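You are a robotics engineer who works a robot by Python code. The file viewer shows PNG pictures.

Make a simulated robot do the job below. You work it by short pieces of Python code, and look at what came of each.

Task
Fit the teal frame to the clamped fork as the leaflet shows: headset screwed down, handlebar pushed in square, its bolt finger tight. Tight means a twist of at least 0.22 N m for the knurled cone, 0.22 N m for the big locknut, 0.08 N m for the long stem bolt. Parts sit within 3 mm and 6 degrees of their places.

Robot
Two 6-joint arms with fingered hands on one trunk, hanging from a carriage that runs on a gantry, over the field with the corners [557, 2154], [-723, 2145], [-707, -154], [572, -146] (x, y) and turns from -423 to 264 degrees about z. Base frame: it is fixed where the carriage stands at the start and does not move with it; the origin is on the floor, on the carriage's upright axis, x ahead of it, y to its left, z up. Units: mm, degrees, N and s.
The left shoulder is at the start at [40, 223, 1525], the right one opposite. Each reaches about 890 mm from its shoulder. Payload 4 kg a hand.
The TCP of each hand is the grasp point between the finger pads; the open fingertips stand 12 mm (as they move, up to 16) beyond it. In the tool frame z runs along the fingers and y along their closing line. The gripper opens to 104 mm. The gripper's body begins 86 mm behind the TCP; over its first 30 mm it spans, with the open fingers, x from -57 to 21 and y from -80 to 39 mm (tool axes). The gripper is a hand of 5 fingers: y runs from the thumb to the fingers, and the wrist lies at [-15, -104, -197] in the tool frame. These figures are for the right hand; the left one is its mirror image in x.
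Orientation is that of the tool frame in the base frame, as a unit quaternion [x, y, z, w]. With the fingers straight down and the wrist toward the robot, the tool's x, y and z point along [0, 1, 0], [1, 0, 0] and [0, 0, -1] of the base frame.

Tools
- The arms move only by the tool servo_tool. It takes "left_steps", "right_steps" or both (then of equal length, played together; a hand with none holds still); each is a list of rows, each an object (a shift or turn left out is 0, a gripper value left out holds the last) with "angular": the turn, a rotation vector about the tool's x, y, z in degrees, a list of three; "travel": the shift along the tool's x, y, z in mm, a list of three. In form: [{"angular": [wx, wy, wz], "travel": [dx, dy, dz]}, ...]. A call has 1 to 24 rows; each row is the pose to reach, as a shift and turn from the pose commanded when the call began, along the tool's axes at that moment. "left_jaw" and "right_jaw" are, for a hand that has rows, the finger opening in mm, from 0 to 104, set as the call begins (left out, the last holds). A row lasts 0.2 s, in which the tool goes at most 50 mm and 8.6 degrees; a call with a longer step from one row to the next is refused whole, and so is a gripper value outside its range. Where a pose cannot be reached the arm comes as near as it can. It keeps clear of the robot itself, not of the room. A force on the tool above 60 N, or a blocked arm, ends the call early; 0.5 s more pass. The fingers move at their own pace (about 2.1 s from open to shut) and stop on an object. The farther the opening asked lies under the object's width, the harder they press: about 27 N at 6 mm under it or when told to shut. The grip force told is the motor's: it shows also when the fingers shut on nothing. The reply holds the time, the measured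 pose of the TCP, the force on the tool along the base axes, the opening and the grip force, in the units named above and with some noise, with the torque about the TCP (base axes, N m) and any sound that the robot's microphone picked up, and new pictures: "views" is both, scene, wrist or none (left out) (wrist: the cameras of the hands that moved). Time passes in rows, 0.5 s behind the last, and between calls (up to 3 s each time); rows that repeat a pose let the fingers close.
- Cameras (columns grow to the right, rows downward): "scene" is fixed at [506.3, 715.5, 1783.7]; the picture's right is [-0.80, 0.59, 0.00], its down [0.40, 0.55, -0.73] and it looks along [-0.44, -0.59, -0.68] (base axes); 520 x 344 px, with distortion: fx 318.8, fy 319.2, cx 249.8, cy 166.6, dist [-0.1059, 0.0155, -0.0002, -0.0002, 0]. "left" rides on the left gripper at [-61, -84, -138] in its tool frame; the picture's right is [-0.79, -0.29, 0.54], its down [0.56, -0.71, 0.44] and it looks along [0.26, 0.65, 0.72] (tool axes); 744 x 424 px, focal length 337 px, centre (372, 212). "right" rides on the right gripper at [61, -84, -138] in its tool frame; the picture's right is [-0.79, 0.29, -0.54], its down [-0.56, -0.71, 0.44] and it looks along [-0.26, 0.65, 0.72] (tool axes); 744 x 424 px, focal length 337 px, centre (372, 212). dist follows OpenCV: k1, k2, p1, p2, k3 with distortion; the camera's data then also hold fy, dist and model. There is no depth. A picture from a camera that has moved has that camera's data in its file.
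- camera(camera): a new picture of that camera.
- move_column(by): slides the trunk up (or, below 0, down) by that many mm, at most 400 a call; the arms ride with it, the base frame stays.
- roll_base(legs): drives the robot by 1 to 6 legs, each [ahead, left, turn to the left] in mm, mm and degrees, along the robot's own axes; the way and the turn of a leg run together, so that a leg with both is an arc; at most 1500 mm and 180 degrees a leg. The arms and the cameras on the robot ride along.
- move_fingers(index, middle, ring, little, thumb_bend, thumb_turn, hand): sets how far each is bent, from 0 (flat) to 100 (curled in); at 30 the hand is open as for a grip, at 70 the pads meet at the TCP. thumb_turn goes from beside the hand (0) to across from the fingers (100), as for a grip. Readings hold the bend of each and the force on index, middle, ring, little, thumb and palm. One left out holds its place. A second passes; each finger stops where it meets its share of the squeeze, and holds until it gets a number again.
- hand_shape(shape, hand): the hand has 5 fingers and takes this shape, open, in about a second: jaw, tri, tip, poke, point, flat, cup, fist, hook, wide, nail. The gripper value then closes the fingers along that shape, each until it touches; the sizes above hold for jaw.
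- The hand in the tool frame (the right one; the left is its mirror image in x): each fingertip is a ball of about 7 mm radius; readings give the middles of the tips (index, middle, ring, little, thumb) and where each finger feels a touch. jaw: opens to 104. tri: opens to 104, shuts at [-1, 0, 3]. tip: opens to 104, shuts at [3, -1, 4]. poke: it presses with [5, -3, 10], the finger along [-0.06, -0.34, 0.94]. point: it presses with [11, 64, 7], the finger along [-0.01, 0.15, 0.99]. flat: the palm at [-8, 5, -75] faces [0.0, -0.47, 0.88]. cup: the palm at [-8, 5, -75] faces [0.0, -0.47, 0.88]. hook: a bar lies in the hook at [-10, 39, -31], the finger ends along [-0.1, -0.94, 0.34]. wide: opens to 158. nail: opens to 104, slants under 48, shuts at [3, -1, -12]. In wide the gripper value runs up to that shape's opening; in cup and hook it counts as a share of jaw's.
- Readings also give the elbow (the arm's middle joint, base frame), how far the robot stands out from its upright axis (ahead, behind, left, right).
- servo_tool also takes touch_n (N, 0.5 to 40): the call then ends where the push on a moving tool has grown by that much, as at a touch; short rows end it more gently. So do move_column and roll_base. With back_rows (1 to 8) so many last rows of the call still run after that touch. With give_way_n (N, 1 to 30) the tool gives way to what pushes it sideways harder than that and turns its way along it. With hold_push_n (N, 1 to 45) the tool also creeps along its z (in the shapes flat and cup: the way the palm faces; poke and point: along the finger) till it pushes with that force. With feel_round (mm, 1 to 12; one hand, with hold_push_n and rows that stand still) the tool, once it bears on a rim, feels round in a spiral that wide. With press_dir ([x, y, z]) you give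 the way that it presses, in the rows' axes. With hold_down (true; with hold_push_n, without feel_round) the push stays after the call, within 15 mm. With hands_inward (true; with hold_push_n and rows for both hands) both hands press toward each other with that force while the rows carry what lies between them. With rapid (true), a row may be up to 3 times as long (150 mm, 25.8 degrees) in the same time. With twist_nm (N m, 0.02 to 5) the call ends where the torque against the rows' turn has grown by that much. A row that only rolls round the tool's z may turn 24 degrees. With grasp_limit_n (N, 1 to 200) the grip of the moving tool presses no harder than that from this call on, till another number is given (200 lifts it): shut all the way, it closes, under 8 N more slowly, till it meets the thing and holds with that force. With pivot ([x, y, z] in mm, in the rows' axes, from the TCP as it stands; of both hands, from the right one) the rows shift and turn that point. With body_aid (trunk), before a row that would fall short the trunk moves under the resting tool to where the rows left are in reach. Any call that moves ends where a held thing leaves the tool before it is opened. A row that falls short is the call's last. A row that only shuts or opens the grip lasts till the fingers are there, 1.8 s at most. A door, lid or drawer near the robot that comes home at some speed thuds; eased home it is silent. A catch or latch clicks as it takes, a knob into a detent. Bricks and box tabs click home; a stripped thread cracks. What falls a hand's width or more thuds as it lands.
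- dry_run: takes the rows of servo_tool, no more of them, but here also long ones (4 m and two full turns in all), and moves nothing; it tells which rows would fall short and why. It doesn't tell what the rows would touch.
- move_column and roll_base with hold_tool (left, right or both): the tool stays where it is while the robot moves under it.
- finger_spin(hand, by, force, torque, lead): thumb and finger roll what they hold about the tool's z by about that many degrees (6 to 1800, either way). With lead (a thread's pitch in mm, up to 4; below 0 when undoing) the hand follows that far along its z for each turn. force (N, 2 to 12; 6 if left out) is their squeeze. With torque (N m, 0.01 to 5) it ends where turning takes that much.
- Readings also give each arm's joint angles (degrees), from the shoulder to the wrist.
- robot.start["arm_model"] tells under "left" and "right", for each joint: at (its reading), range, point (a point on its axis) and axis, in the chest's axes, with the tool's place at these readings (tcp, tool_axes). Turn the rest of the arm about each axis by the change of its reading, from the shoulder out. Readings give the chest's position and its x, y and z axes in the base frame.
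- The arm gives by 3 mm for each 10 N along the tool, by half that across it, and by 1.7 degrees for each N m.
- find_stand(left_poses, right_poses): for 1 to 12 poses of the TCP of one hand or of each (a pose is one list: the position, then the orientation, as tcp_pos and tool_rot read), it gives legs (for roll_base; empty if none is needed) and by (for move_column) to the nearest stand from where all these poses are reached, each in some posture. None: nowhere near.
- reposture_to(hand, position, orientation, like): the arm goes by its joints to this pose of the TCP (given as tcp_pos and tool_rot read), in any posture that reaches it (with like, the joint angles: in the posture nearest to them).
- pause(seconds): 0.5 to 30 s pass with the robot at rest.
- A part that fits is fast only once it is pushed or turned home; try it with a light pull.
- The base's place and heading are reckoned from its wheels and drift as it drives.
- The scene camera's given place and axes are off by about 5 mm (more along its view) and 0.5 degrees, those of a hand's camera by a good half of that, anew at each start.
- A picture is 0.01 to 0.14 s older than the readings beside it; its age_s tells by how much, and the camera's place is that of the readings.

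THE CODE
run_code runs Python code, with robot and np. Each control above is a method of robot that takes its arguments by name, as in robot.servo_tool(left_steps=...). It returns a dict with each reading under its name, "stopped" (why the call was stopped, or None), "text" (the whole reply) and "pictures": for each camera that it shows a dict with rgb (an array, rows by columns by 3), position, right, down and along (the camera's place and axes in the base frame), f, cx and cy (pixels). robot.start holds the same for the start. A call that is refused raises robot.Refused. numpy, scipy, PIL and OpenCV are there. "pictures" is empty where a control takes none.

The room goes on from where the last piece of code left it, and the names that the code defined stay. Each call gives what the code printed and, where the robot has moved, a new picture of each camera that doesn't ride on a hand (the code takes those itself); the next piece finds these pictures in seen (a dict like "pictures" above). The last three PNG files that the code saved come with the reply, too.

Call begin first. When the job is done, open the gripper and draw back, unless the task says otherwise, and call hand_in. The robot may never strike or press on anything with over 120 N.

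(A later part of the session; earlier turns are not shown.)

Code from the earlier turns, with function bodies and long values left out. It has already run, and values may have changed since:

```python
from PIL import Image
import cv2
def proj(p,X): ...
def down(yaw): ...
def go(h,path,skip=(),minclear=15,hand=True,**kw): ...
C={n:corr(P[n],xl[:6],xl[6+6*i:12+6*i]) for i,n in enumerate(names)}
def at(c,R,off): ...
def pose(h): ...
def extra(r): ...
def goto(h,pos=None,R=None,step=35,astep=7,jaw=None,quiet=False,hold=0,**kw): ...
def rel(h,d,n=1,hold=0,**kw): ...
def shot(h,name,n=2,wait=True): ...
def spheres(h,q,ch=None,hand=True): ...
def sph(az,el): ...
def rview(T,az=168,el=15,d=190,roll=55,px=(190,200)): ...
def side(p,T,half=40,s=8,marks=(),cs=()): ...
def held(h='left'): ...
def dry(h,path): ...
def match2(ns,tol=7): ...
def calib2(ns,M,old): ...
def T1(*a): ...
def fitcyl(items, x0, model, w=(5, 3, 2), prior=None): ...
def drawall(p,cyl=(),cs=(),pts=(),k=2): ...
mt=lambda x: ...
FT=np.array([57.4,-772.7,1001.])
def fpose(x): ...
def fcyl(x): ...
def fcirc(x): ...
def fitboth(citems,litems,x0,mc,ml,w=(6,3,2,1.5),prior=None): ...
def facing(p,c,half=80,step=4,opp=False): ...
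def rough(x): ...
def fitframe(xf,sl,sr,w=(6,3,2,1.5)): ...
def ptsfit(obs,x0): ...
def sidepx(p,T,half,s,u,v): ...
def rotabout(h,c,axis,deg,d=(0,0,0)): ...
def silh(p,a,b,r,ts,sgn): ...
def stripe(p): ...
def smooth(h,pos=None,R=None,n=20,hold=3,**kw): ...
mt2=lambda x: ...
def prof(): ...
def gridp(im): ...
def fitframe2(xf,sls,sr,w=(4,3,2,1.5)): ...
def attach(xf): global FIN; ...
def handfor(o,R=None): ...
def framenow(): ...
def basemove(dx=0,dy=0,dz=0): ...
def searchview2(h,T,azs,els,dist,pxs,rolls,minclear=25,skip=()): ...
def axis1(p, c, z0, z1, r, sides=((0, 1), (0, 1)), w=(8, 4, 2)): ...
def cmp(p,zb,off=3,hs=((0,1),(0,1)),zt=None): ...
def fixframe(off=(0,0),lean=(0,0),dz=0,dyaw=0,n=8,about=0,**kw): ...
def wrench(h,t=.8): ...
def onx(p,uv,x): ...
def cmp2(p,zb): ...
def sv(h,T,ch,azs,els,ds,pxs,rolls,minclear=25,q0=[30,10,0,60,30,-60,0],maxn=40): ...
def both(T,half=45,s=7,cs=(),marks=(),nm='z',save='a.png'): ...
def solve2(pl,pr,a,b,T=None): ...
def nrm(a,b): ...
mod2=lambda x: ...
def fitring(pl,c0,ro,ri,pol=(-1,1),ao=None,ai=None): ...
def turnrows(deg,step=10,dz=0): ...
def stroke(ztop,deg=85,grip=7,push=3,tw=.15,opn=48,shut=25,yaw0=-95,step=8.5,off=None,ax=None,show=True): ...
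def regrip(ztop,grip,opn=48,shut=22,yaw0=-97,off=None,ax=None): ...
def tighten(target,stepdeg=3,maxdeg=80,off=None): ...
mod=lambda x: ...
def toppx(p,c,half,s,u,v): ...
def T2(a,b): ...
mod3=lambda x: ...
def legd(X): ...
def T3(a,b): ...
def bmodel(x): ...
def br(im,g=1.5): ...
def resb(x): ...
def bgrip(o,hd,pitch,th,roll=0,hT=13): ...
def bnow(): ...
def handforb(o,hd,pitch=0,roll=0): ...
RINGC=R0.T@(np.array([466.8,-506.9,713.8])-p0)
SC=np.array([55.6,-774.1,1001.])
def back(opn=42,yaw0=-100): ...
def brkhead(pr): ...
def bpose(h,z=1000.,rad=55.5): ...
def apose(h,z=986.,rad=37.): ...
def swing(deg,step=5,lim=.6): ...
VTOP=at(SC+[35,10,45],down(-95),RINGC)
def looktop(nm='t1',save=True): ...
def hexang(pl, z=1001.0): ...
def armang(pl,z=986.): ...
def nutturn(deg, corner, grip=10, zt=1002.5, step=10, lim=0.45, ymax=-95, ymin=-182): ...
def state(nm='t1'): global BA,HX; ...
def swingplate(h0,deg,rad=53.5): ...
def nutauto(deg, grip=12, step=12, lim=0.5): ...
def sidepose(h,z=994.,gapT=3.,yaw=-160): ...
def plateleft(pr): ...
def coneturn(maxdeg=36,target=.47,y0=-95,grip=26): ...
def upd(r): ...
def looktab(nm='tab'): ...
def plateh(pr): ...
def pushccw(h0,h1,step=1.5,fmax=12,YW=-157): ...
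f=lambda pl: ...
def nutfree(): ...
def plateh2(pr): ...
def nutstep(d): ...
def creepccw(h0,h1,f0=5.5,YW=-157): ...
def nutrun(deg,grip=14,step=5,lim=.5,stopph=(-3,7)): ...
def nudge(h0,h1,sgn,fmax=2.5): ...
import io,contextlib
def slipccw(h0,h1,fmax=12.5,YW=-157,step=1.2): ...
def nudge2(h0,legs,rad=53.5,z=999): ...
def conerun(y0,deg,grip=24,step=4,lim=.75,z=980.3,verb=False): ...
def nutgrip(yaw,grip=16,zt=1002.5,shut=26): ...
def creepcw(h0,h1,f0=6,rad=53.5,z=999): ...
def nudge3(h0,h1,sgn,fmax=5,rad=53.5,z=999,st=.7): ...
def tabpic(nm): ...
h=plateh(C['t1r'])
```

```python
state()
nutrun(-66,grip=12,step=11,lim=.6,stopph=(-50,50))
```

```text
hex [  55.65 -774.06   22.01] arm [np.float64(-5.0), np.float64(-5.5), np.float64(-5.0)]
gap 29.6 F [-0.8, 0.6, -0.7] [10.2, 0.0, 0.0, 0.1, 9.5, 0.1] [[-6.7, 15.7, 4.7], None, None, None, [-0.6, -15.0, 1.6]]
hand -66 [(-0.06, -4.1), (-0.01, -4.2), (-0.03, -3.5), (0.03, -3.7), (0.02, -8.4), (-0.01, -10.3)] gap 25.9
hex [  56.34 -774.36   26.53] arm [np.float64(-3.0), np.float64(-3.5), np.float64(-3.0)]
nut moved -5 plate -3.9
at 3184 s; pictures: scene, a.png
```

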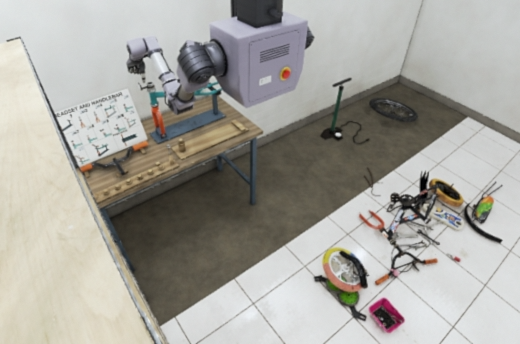

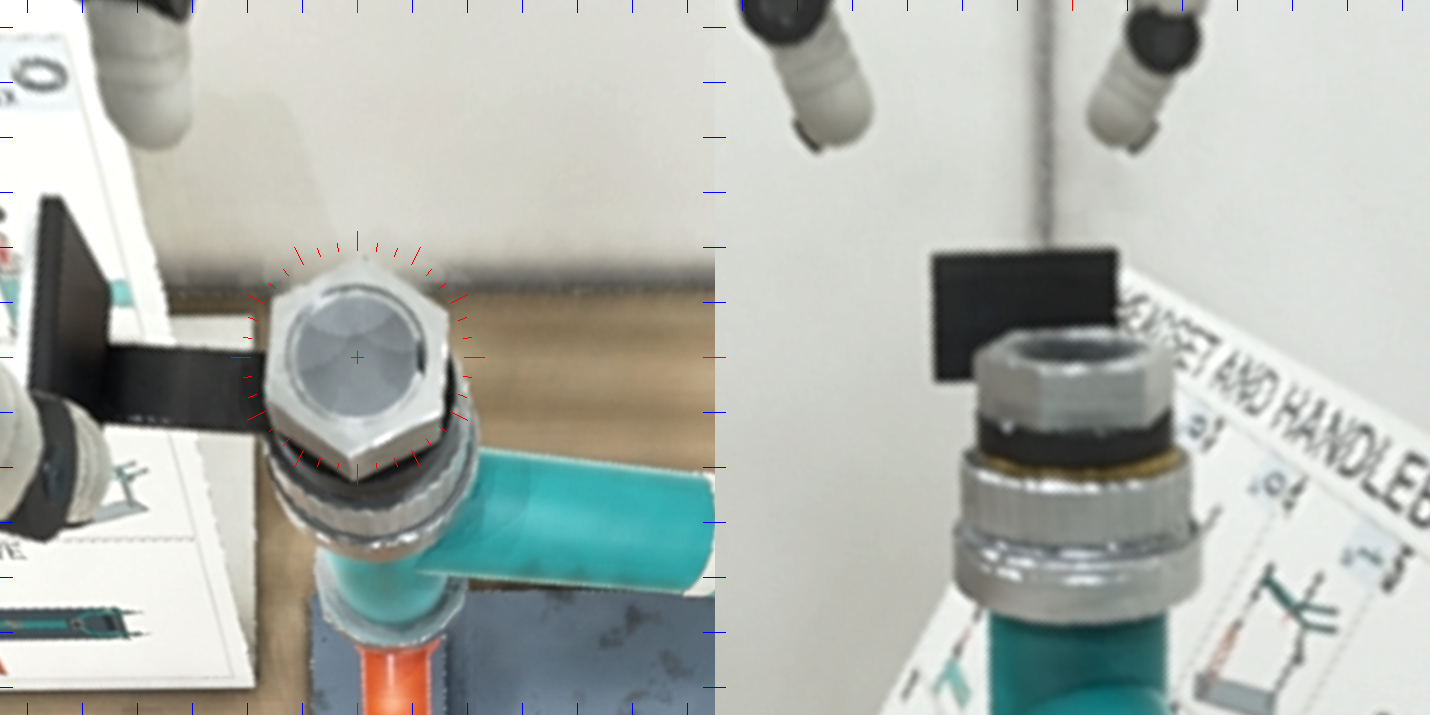

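```python
nudge3(-3.9,2.6,1,fmax=2.,st=1.)
tabpic('tabK')
```

```text
[(-0.0, -3.9), (0.0, -4.0), (0.2, -3.9), (-1.0, -3.5), (-1.8, -3.2), (-2.3, -3.1), (-2.7, -3.2), (-1.6, -3.1), (-2.1, -3.0), (-2.6, -2.9), (-3.5, -2.8), (-2.9, -2.7), (-3.1, -2.8), (-3.4, -2.7), (-3.0, -2.8), (-2.8, -2.8), (-3.1, -2.8), (-3.3, -2.6), (-3.1, -2.6), (-3.2, -2.6), (-3.2, -2.6), (-3.0, -2.6), (-2.9, -2.7), (-3.0, -2.6), (-2.8, -2.4), (-2.8, -2.7), (-2.6, -2.6), (-3.0, -2.6), (-2.8, -2.5), (-3.0, -2.6)]
hex [  55.72 -773.99   23.52] arm [np.float64(-2.0), np.float64(-2.5), np.float64(-2.5)]
-3.3
at 3218 s; pictures: scene, a.png, b.png
```

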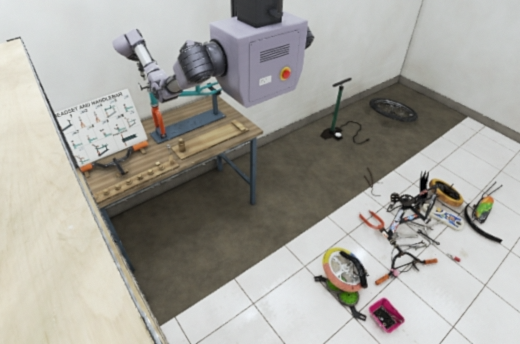

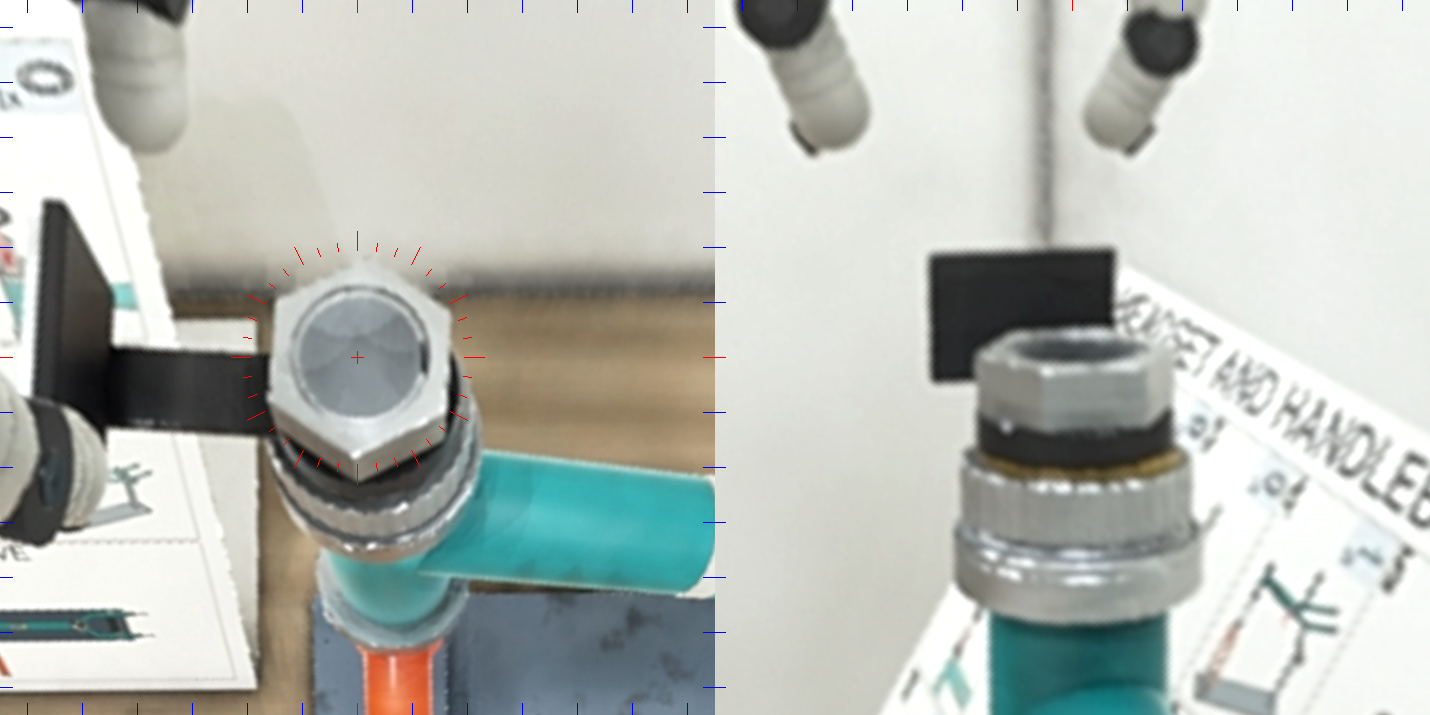

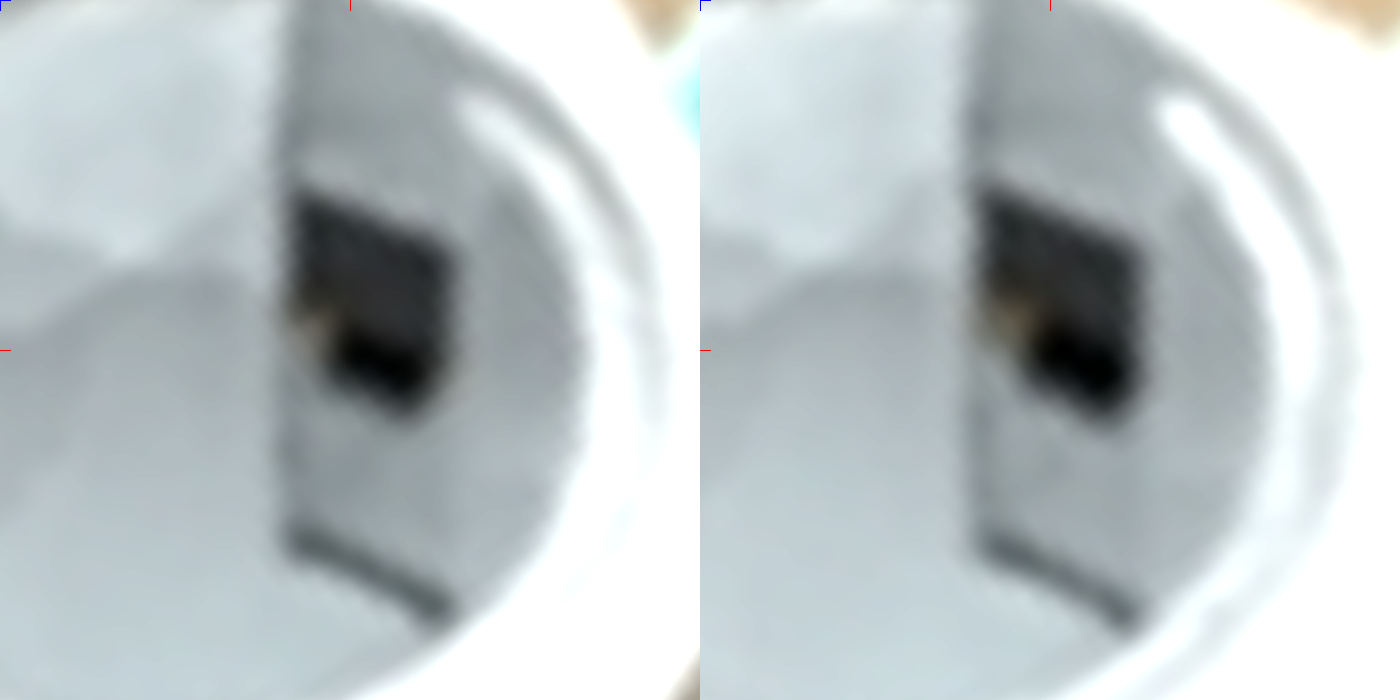

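```python
state()
nutgrip.__defaults__=(16,1002.5,26.5)
nutrun(-50,grip=12,step=10,lim=.6,stopph=(-50,50))
```

```text
hex [  56.27 -773.9    26.05] arm [np.float64(-2.0), np.float64(-2.0), np.float64(-2.0)]
gap 29.2 F [2.6, -0.6, 0.0] [9.5, 0.0, 0.1, 0.0, 10.7, 0.0] [[-6.6, 14.1, 3.4], None, None, None, [0.2, -17.2, 2.8]]
hand -50 [(-0.1, -2.8), (-0.2, -2.3), (-0.15, -2.5), (-0.11, -2.5), (-0.09, -2.4)] gap 28.5
hex [  56.56 -774.43    3.66] arm [np.float64(-2.5), np.float64(-3.0), np.float64(-2.5)]
nut moved -38 plate -2.6
at 3239 s; pictures: scene, a.png
```

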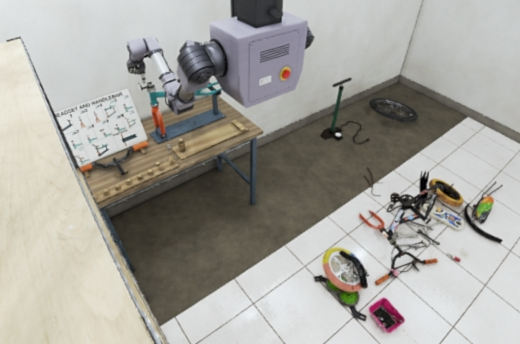

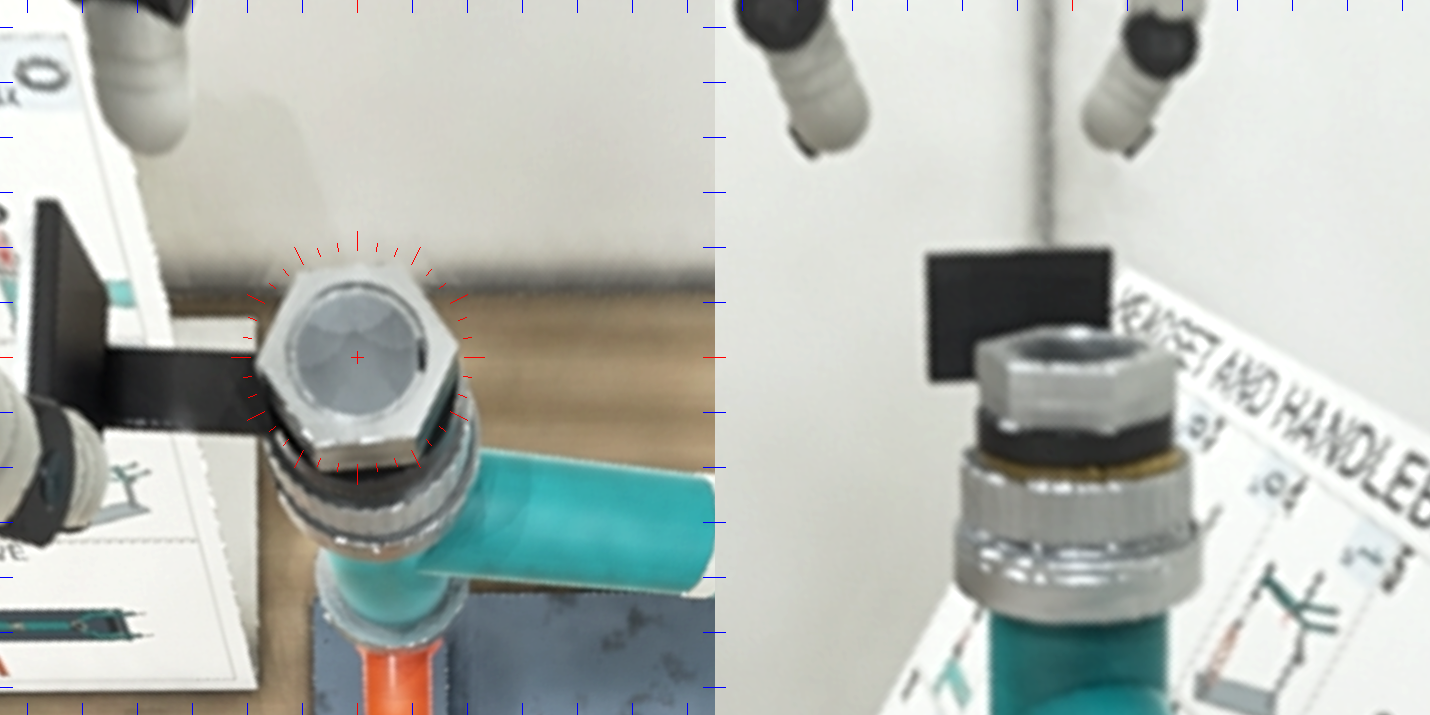

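```python
nutrun(-36,grip=10,step=12,lim=.6,stopph=(-50,50))
nudge3(plateh(C['t1r']),2.4,1,fmax=2.5,st=1.)
tabpic('tabL')
```

```text
gap 28.1 F [0.2, 0.4, 0.5] [6.6, 0.1, 0.1, 0.0, 6.6, 0.0] [[-7.1, 16.4, 3.6], None, None, None, [-0.1, -15.7, 3.2]]
hand -36 [(-0.04, -2.1), (-0.06, -6.7), (-0.07, -8.4)] gap 28.3
hex [  55.   -774.23   26.52] arm [np.float64(-1.5), np.float64(-2.0), np.float64(-1.5)]
nut moved -23 plate -2.3
[(0.1, -2.2), (0.6, -2.1), (-0.4, -2.0), (-0.2, -1.9), (-1.2, -1.5), (-1.2, -0.7), (-1.7, 0.5), (-1.8, 1.3), (-1.9, 2.1), (-1.7, 5.5)]
hex [  55.57 -775.05   28.61] arm [np.float64(3.5), np.float64(3.5), np.float64(4.0)]
4.7
at 3279 s; pictures: scene, a.png, b.png
```

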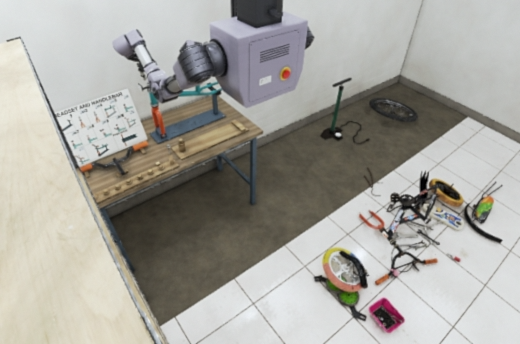

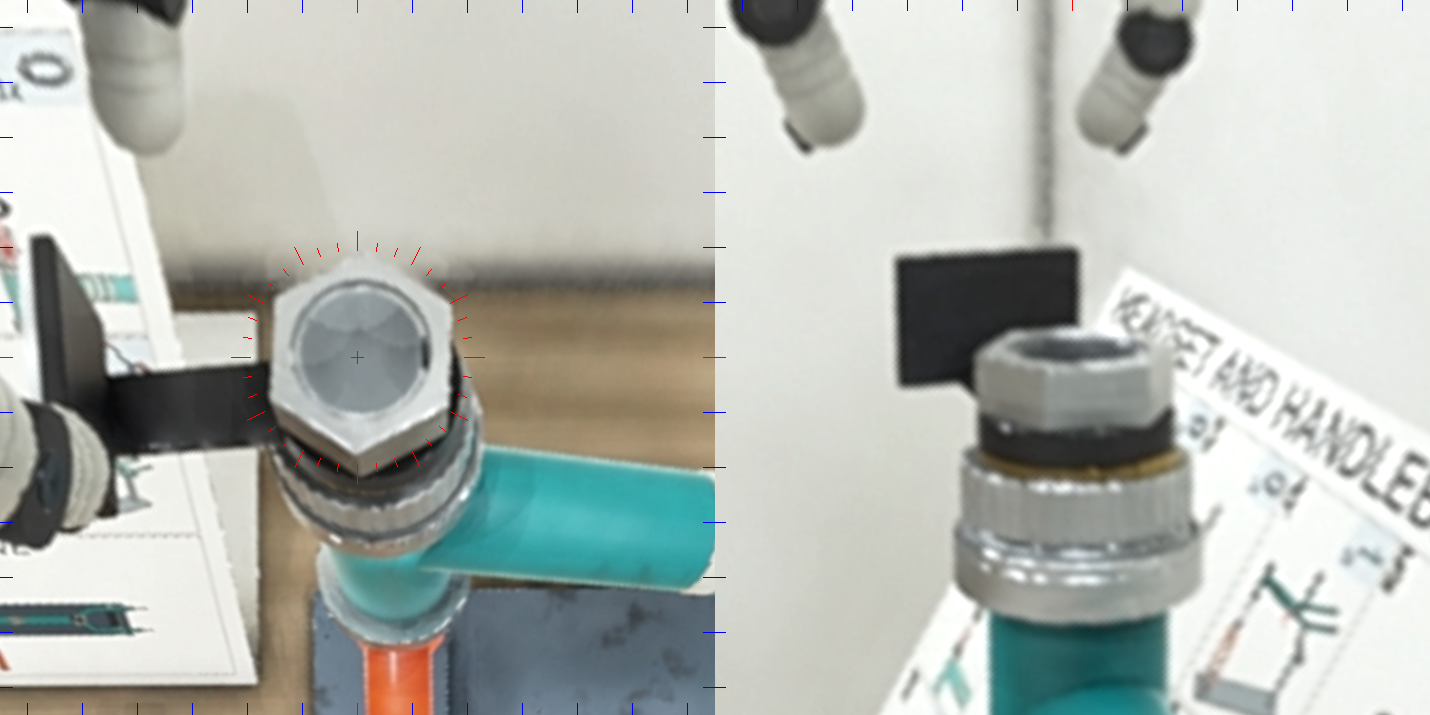

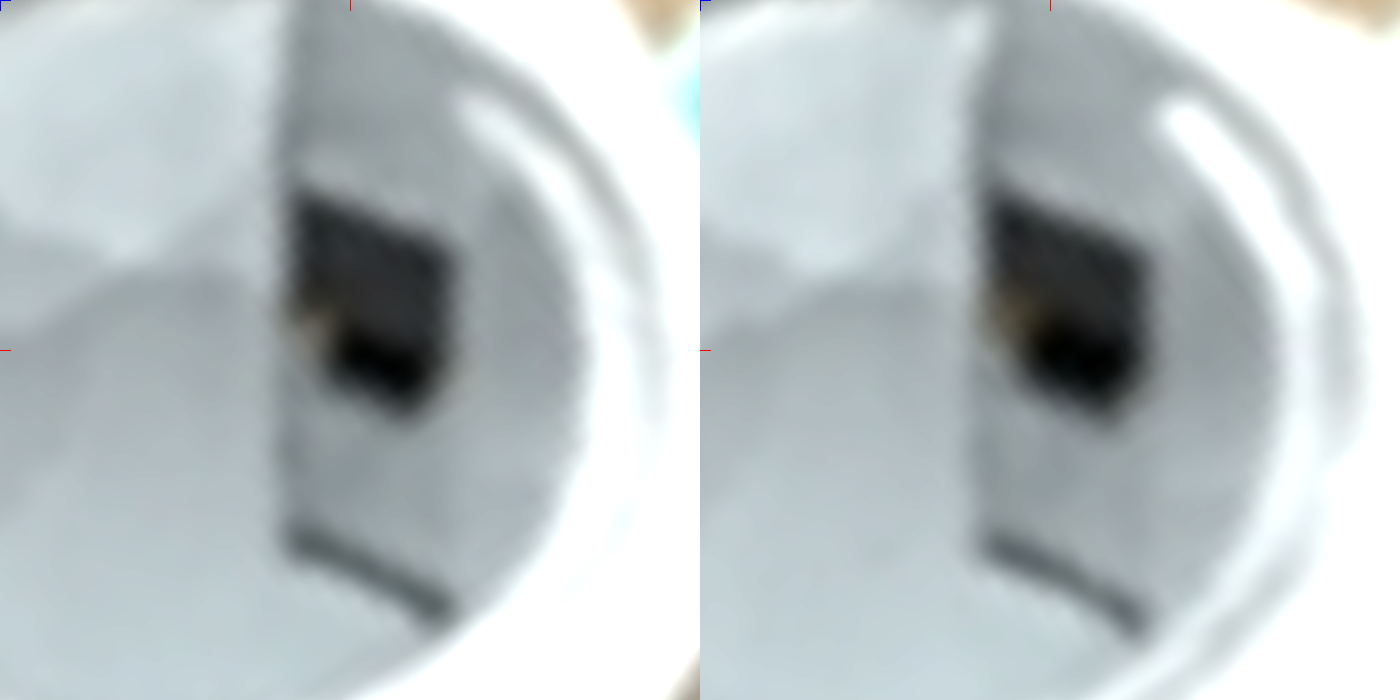

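```python
nudge3(4.7,3.0,-1,fmax=2.5,st=.6)
nutgrip.__defaults__=(16,1002.5,26.5)
nutrun(66,grip=12,step=16.5,lim=.4,stopph=(-2.,9))
```

```text
[(0.5, 5.0), (-0.1, 4.8), (0.2, 4.6), (0.2, 4.7), (0.2, 2.7)]
hex [  55.93 -774.05   27.48] arm [np.float64(3.5), np.float64(3.5), np.float64(3.5)]
2.7
gap 27.8 F [-0.3, 0.6, 0.0] [6.5, 0.0, 0.0, 0.0, 6.4, 0.0] [[-6.3, 15.5, 4.5], None, None, None, [-0.2, -16.3, 2.7]]
hand 60 [(0.04, 2.0), (0.08, 1.9), (0.13, 1.7), (0.12, 1.3)] gap 28.5
hex [  56.47 -773.6    42.16] arm [np.float64(2.5), np.float64(3.0), np.float64(3.0)]
nut moved 45 plate 2.0
at 3314 s; pictures: scene, a.png
```

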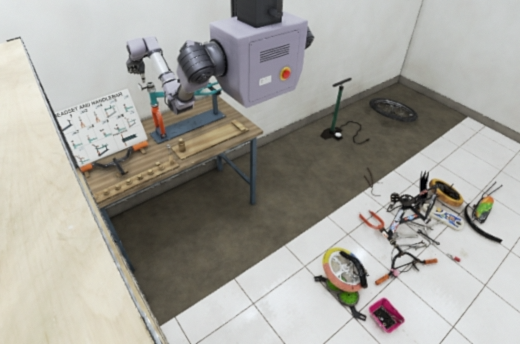

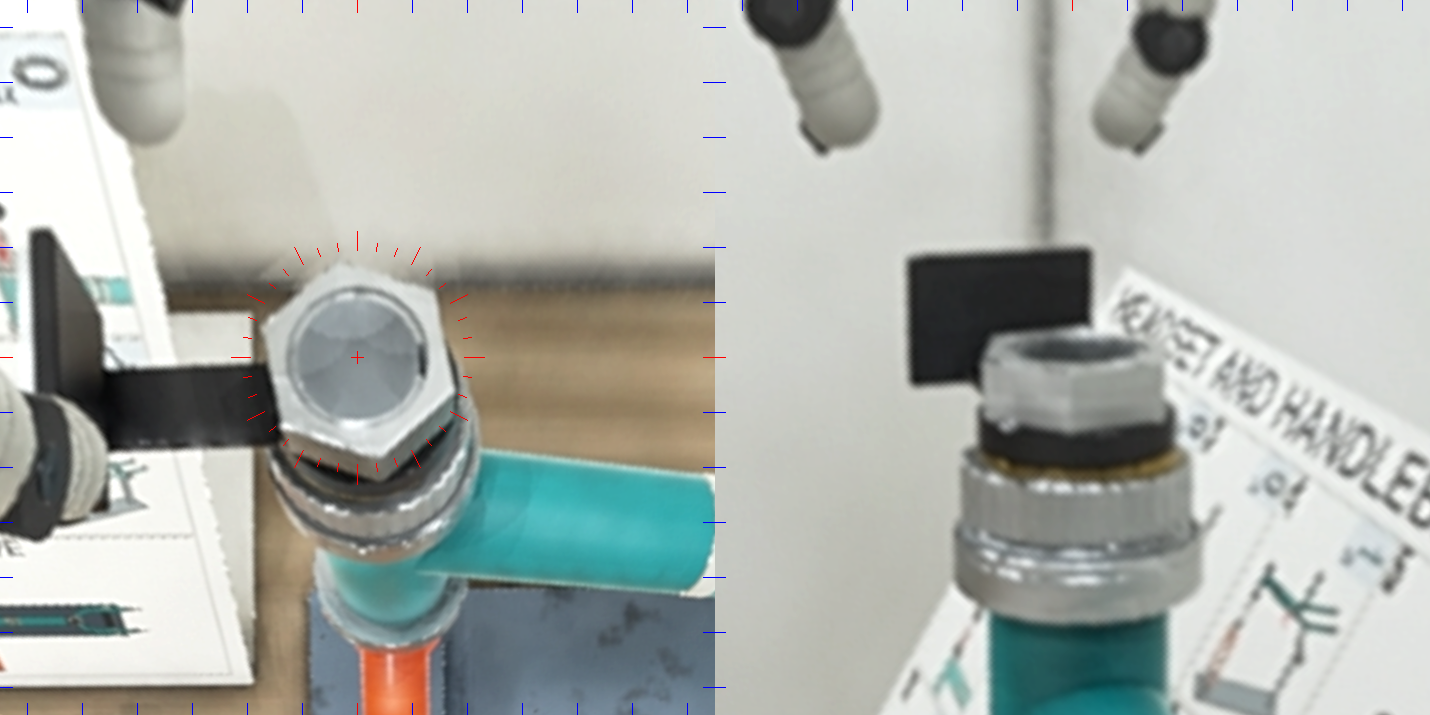

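```python
nutgrip.__defaults__=(16,1002.5,25)
nutrun(72,grip=15,step=14.4,lim=.42,stopph=(-1.5,9))
```

```text
gap 27.9 F [-0.5, -0.1, -0.2] [13.7, 0.1, 0.1, 0.0, 13.2, 0.1] [[-7.3, 14.4, 4.0], None, None, None, [-0.5, -16.5, 2.1]]
hand 72 [(0.18, 1.4), (0.2, 0.4), (0.24, 0.4), (0.3, -0.0), (0.33, 0.1)] gap 27.7
hex [  56.11 -773.55   49.06] arm [np.float64(1.5), np.float64(1.5), np.float64(1.5)]
nut moved -7 plate -0.3
at 3332 s; pictures: scene, a.png
```

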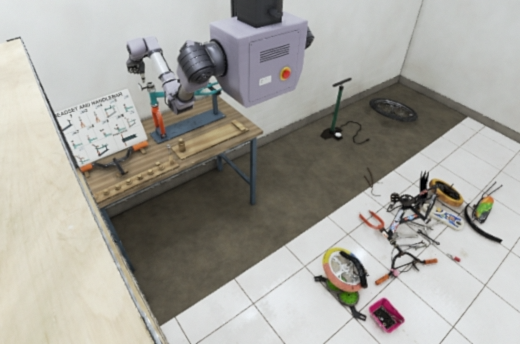

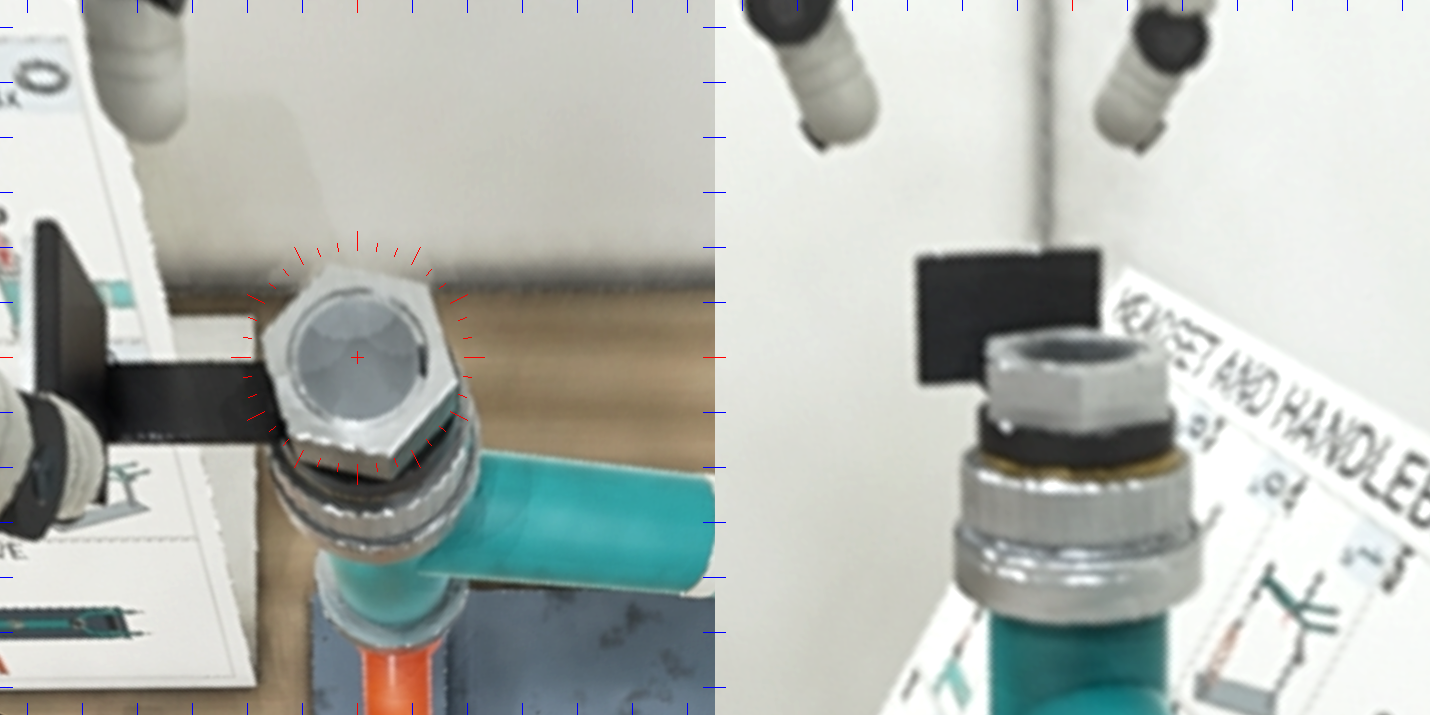

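```python
nutgrip.__defaults__=(16,1002.5,24)
nutrun(45,grip=17,step=11.3,lim=.43,stopph=(-1.6,9))
tabpic('tabM')
```

```text
gap 25.8 F [-0.2, -1.7, 0.9] [9.5, 0.0, 0.1, 0.0, 7.2, 0.0] [[-7.1, 15.5, 4.1], None, None, None, [0.3, -15.9, 2.9]]
hand 11 [(0.23, -10.4)] gap 26.8
hex [  57.31 -773.84   47.77] arm [np.float64(0.5), np.float64(0.5), np.float64(0.5)]
nut moved 1 plate -0.5
at 3348 s; pictures: scene, a.png, b.png
```

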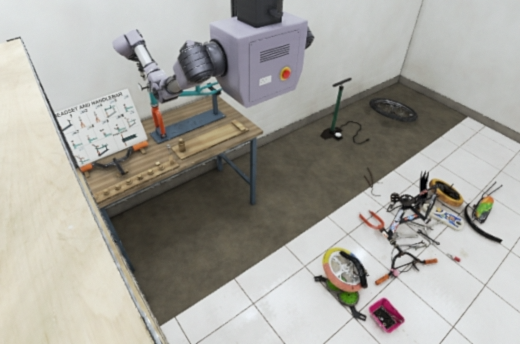

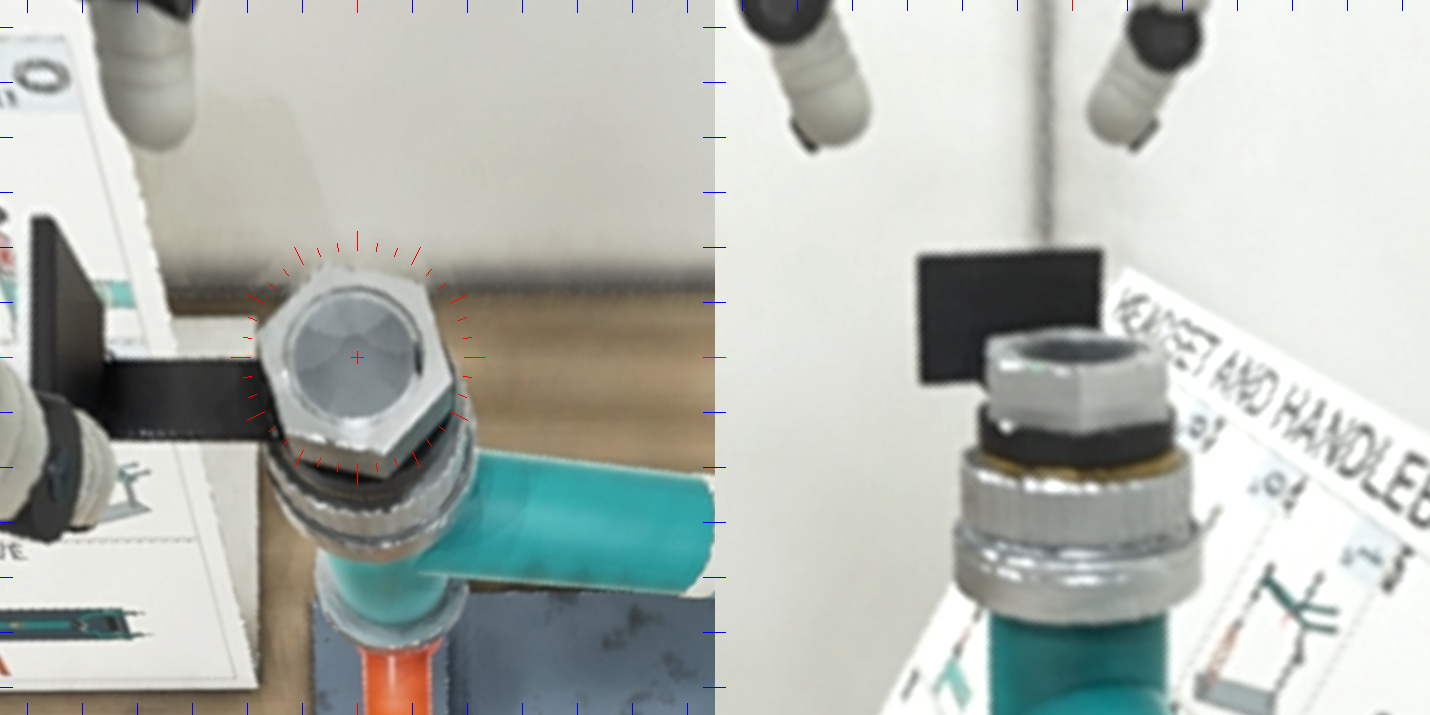

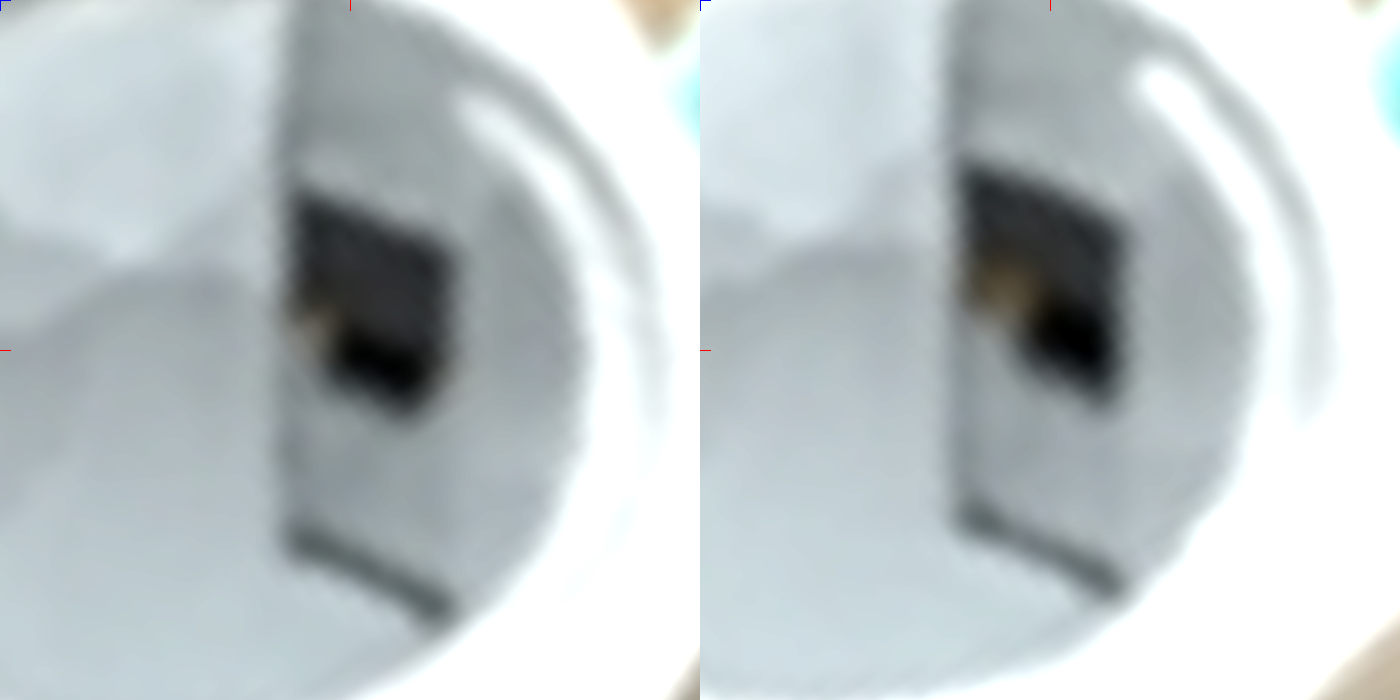

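```python
nutgrip.__defaults__=(16,1002.5,23.5)
nutrun(42,grip=17,step=14,lim=.41,stopph=(-50,50))
tabpic('tabN')
```

```text
gap 28.1 F [-0.4, 1.0, 0.3] [14.0, 0.0, 0.0, 0.0, 14.8, 0.0] [[-7.0, 15.7, 4.3], None, None, None, [0.8, -16.1, 2.8]]
hand 42 [(0.26, -1.1), (0.39, -1.3), (0.04, -36.5)] gap 23.6
hex [  57.39 -774.37   10.26] arm [np.float64(-11.0), np.float64(-10.5), np.float64(-10.0)]
nut moved 38 plate -11.9
at 3370 s; pictures: scene, a.png, b.png
```

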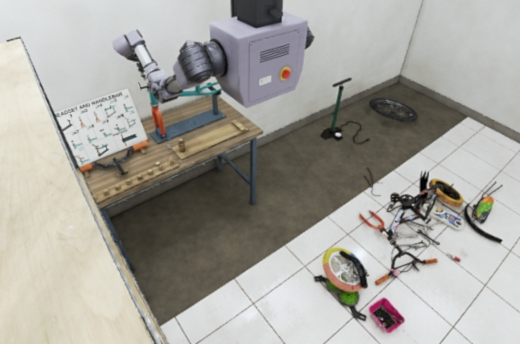

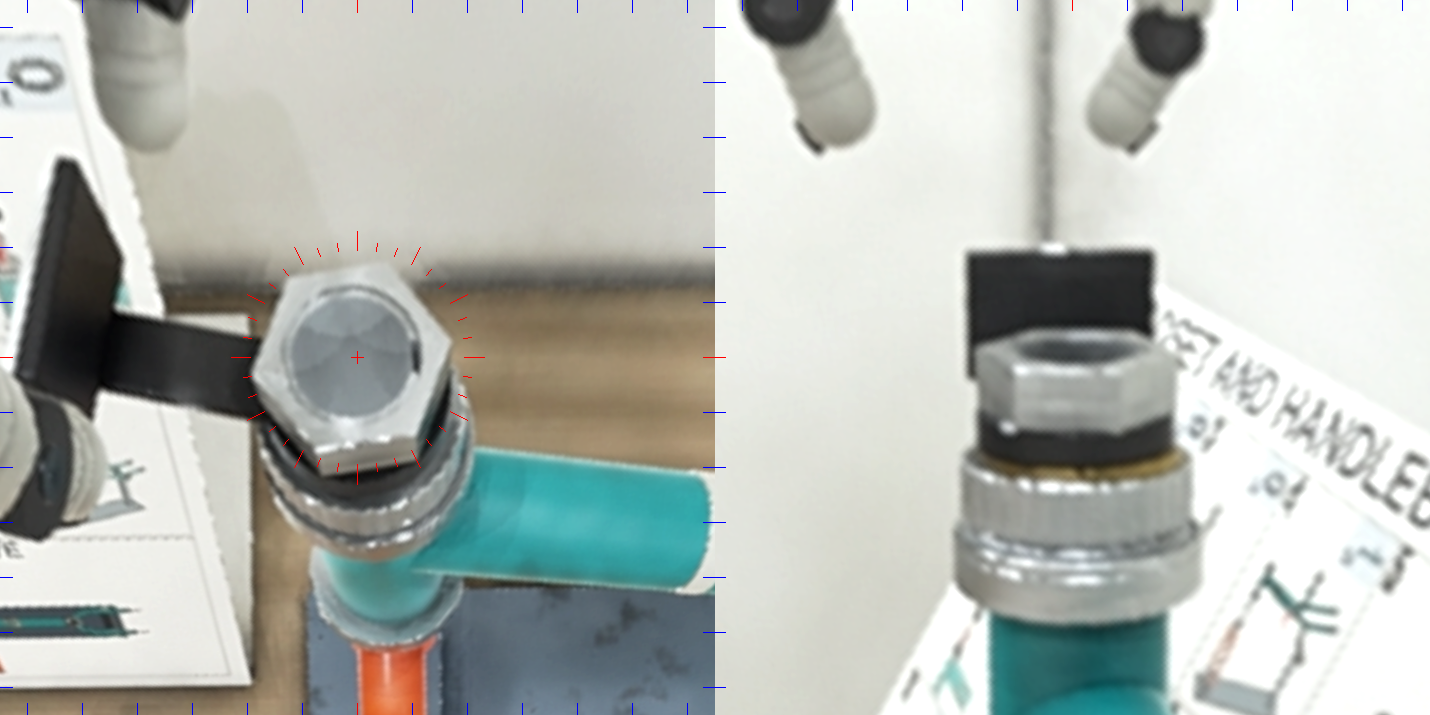

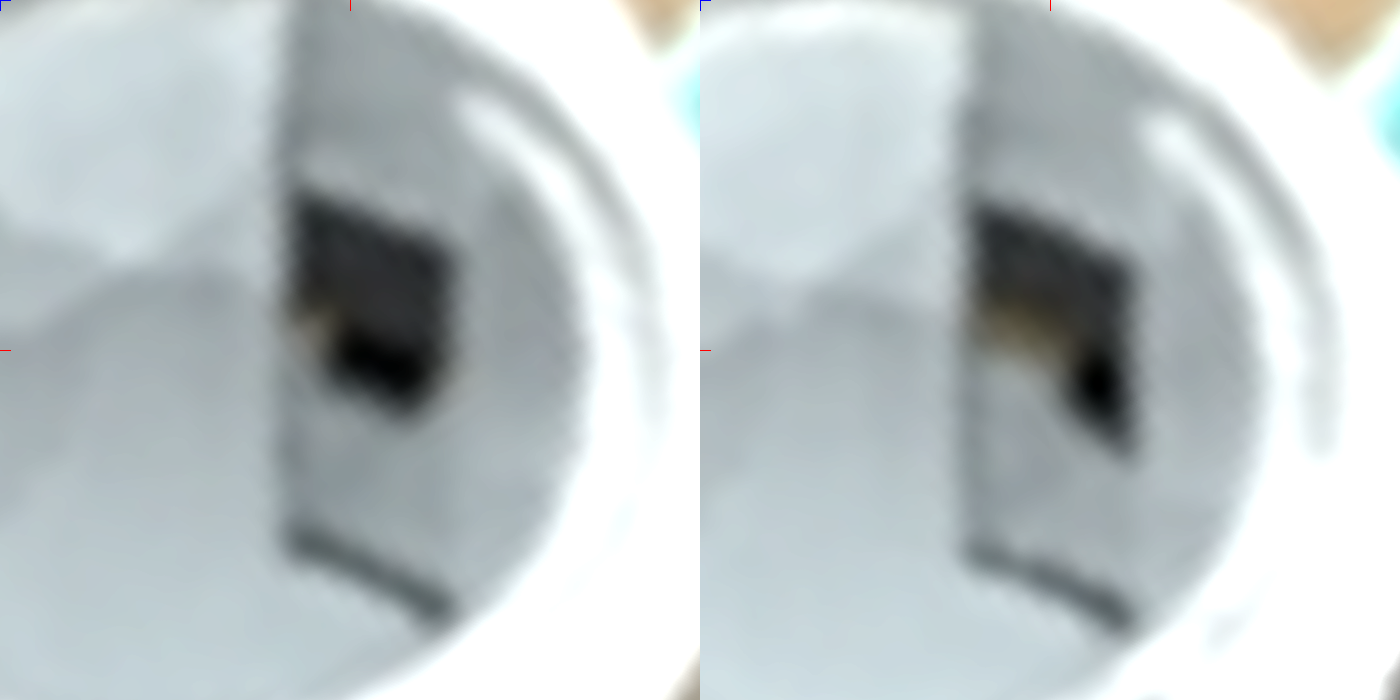

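```python
def creepccw(h0,h1,f0=5.5,YW=-157,nit=110):
    r=goto('left',*at(SC+[0,0,45],down(YW),RINGC),step=25,quiet=True,jaw=40)
    with contextlib.redirect_stdout(io.StringIO()):
        r=go('left',[sidepose(h0,1045,6,YW),sidepose(h0,1020,6,YW)],skip=('brk',),jaw=40,step=25,minclear=10)
    r=goto('left',*sidepose(h0,996,6,YW),step=4,touch_n=2,hold=1,quiet=True)
    if r['stopped']: print('stopped');return
    r=goto('left',*sidepose(h0,996,1,YW),step=2,hold=1,quiet=True);h=h0-1;Fn=0;out=[]
    for i in range(nit):
        if Fn<f0: h+=.9;r=goto('left',*sidepose(h,996,0,YW),step=1,hold=1,quiet=True)
        F,T=wrench('left',.5);p0,R0=pose('left');Fn=np.linalg.norm(F)
        pr=shot('right','t4',n=2,wait=False);ph=plateh(pr)
        out.append((round(float(Fn),1),float(ph)))
        if Fn>10 or r['stopped'] or ph-.2*abs(F[1])>=h1 or abs(h-ph)>10: break
    print(len(out),out[:10],out[10::5],out[-1])
    r=goto('left',*sidepose(h,996,16,YW),step=2,hold=1,quiet=True)
    r=rel('left',[0,0,50],n=5,quiet=True)
creepccw(-11.9,0.3,f0=6.2)
state();print(plateh(C['t1r']))
tabpic('tabO')
```

```text
21 [(0.2, -11.5), (0.5, -10.4), (0.3, -9.8), (0.3, -9.1), (0.7, -9.0), (1.0, -7.7), (0.3, -7.0), (0.6, -7.0), (0.7, -6.5), (0.3, -5.2)] [(1.4, -5.0), (1.9, -0.6), (0.2, 5.0)] (0.2, 5.0)
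hex [  55.81 -773.47   21.15] arm [np.float64(6.5), np.float64(6.5), np.float64(6.5)]
4.9
at 3412 s; pictures: scene, a.png, b.png
```

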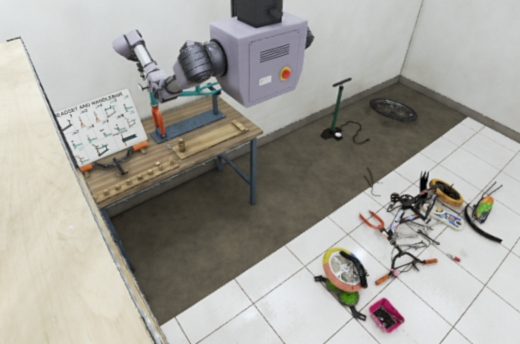

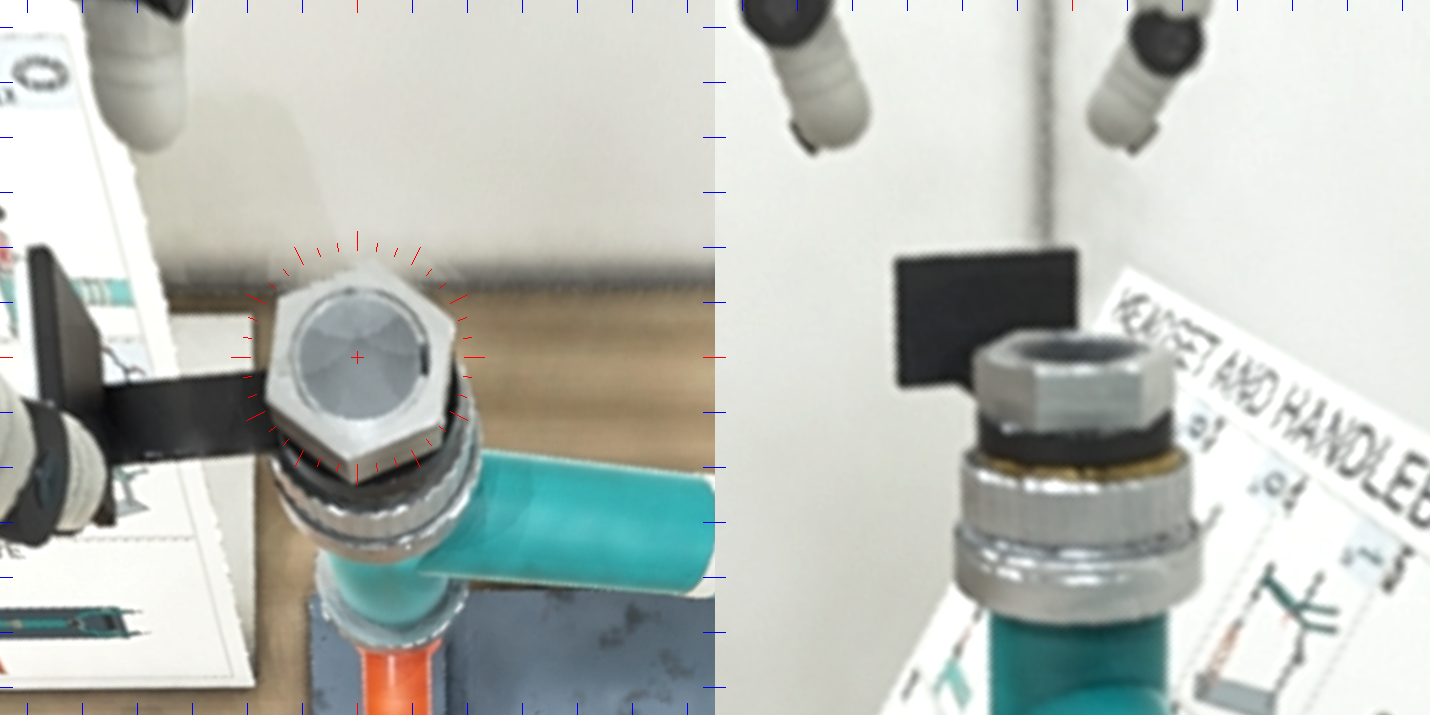

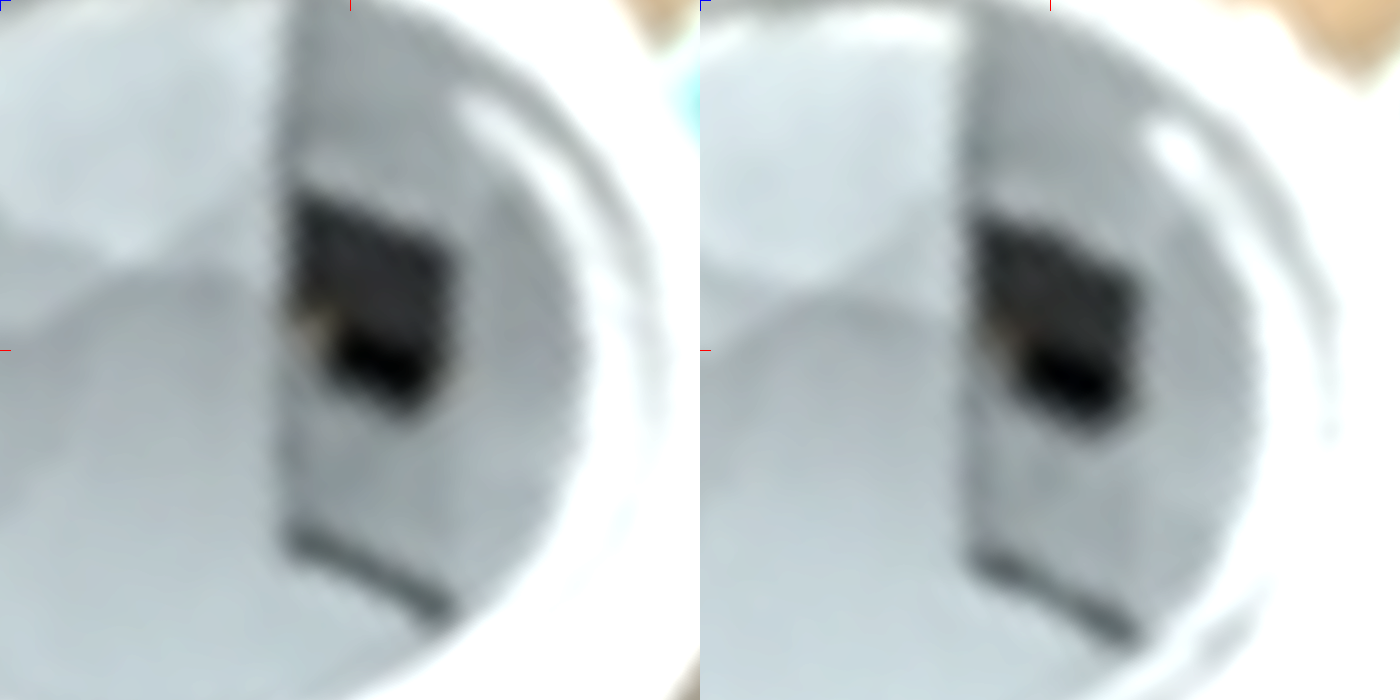

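```python
r=goto('left',*VTOP,step=25,quiet=True)
o=[]
for i in range(6):
    upd(robot.pause(seconds=4));o.append(plateh(shot('right','t4',n=3,wait=False)))
print(o)
fr=[robot.camera(camera='right')['pictures']['right']['rgb'].astype(float) for i in range(10)]
sd=np.std(np.array(fr).mean(3),axis=0);u=proj(C['t4'],FT+[0,0,-4])[0].astype(int)
crop=sd[u[1]-45:u[1]+45,u[0]-45:u[0]+45]
Image.fromarray(np.hstack([cv2.resize(np.clip(crop*20,0,255).astype(np.uint8),None,fx=8,fy=8,interpolation=cv2.INTER_NEAREST),cv2.resize(np.mean(fr,0).mean(2)[u[1]-45:u[1]+45,u[0]-45:u[0]+45].astype(np.uint8),None,fx=8,fy=8)])).save('b.png')
```

```text
[4.9, 4.9, 5.0, 5.0, 5.0, 5.0]
at 3438 s; pictures: scene, b.png
```

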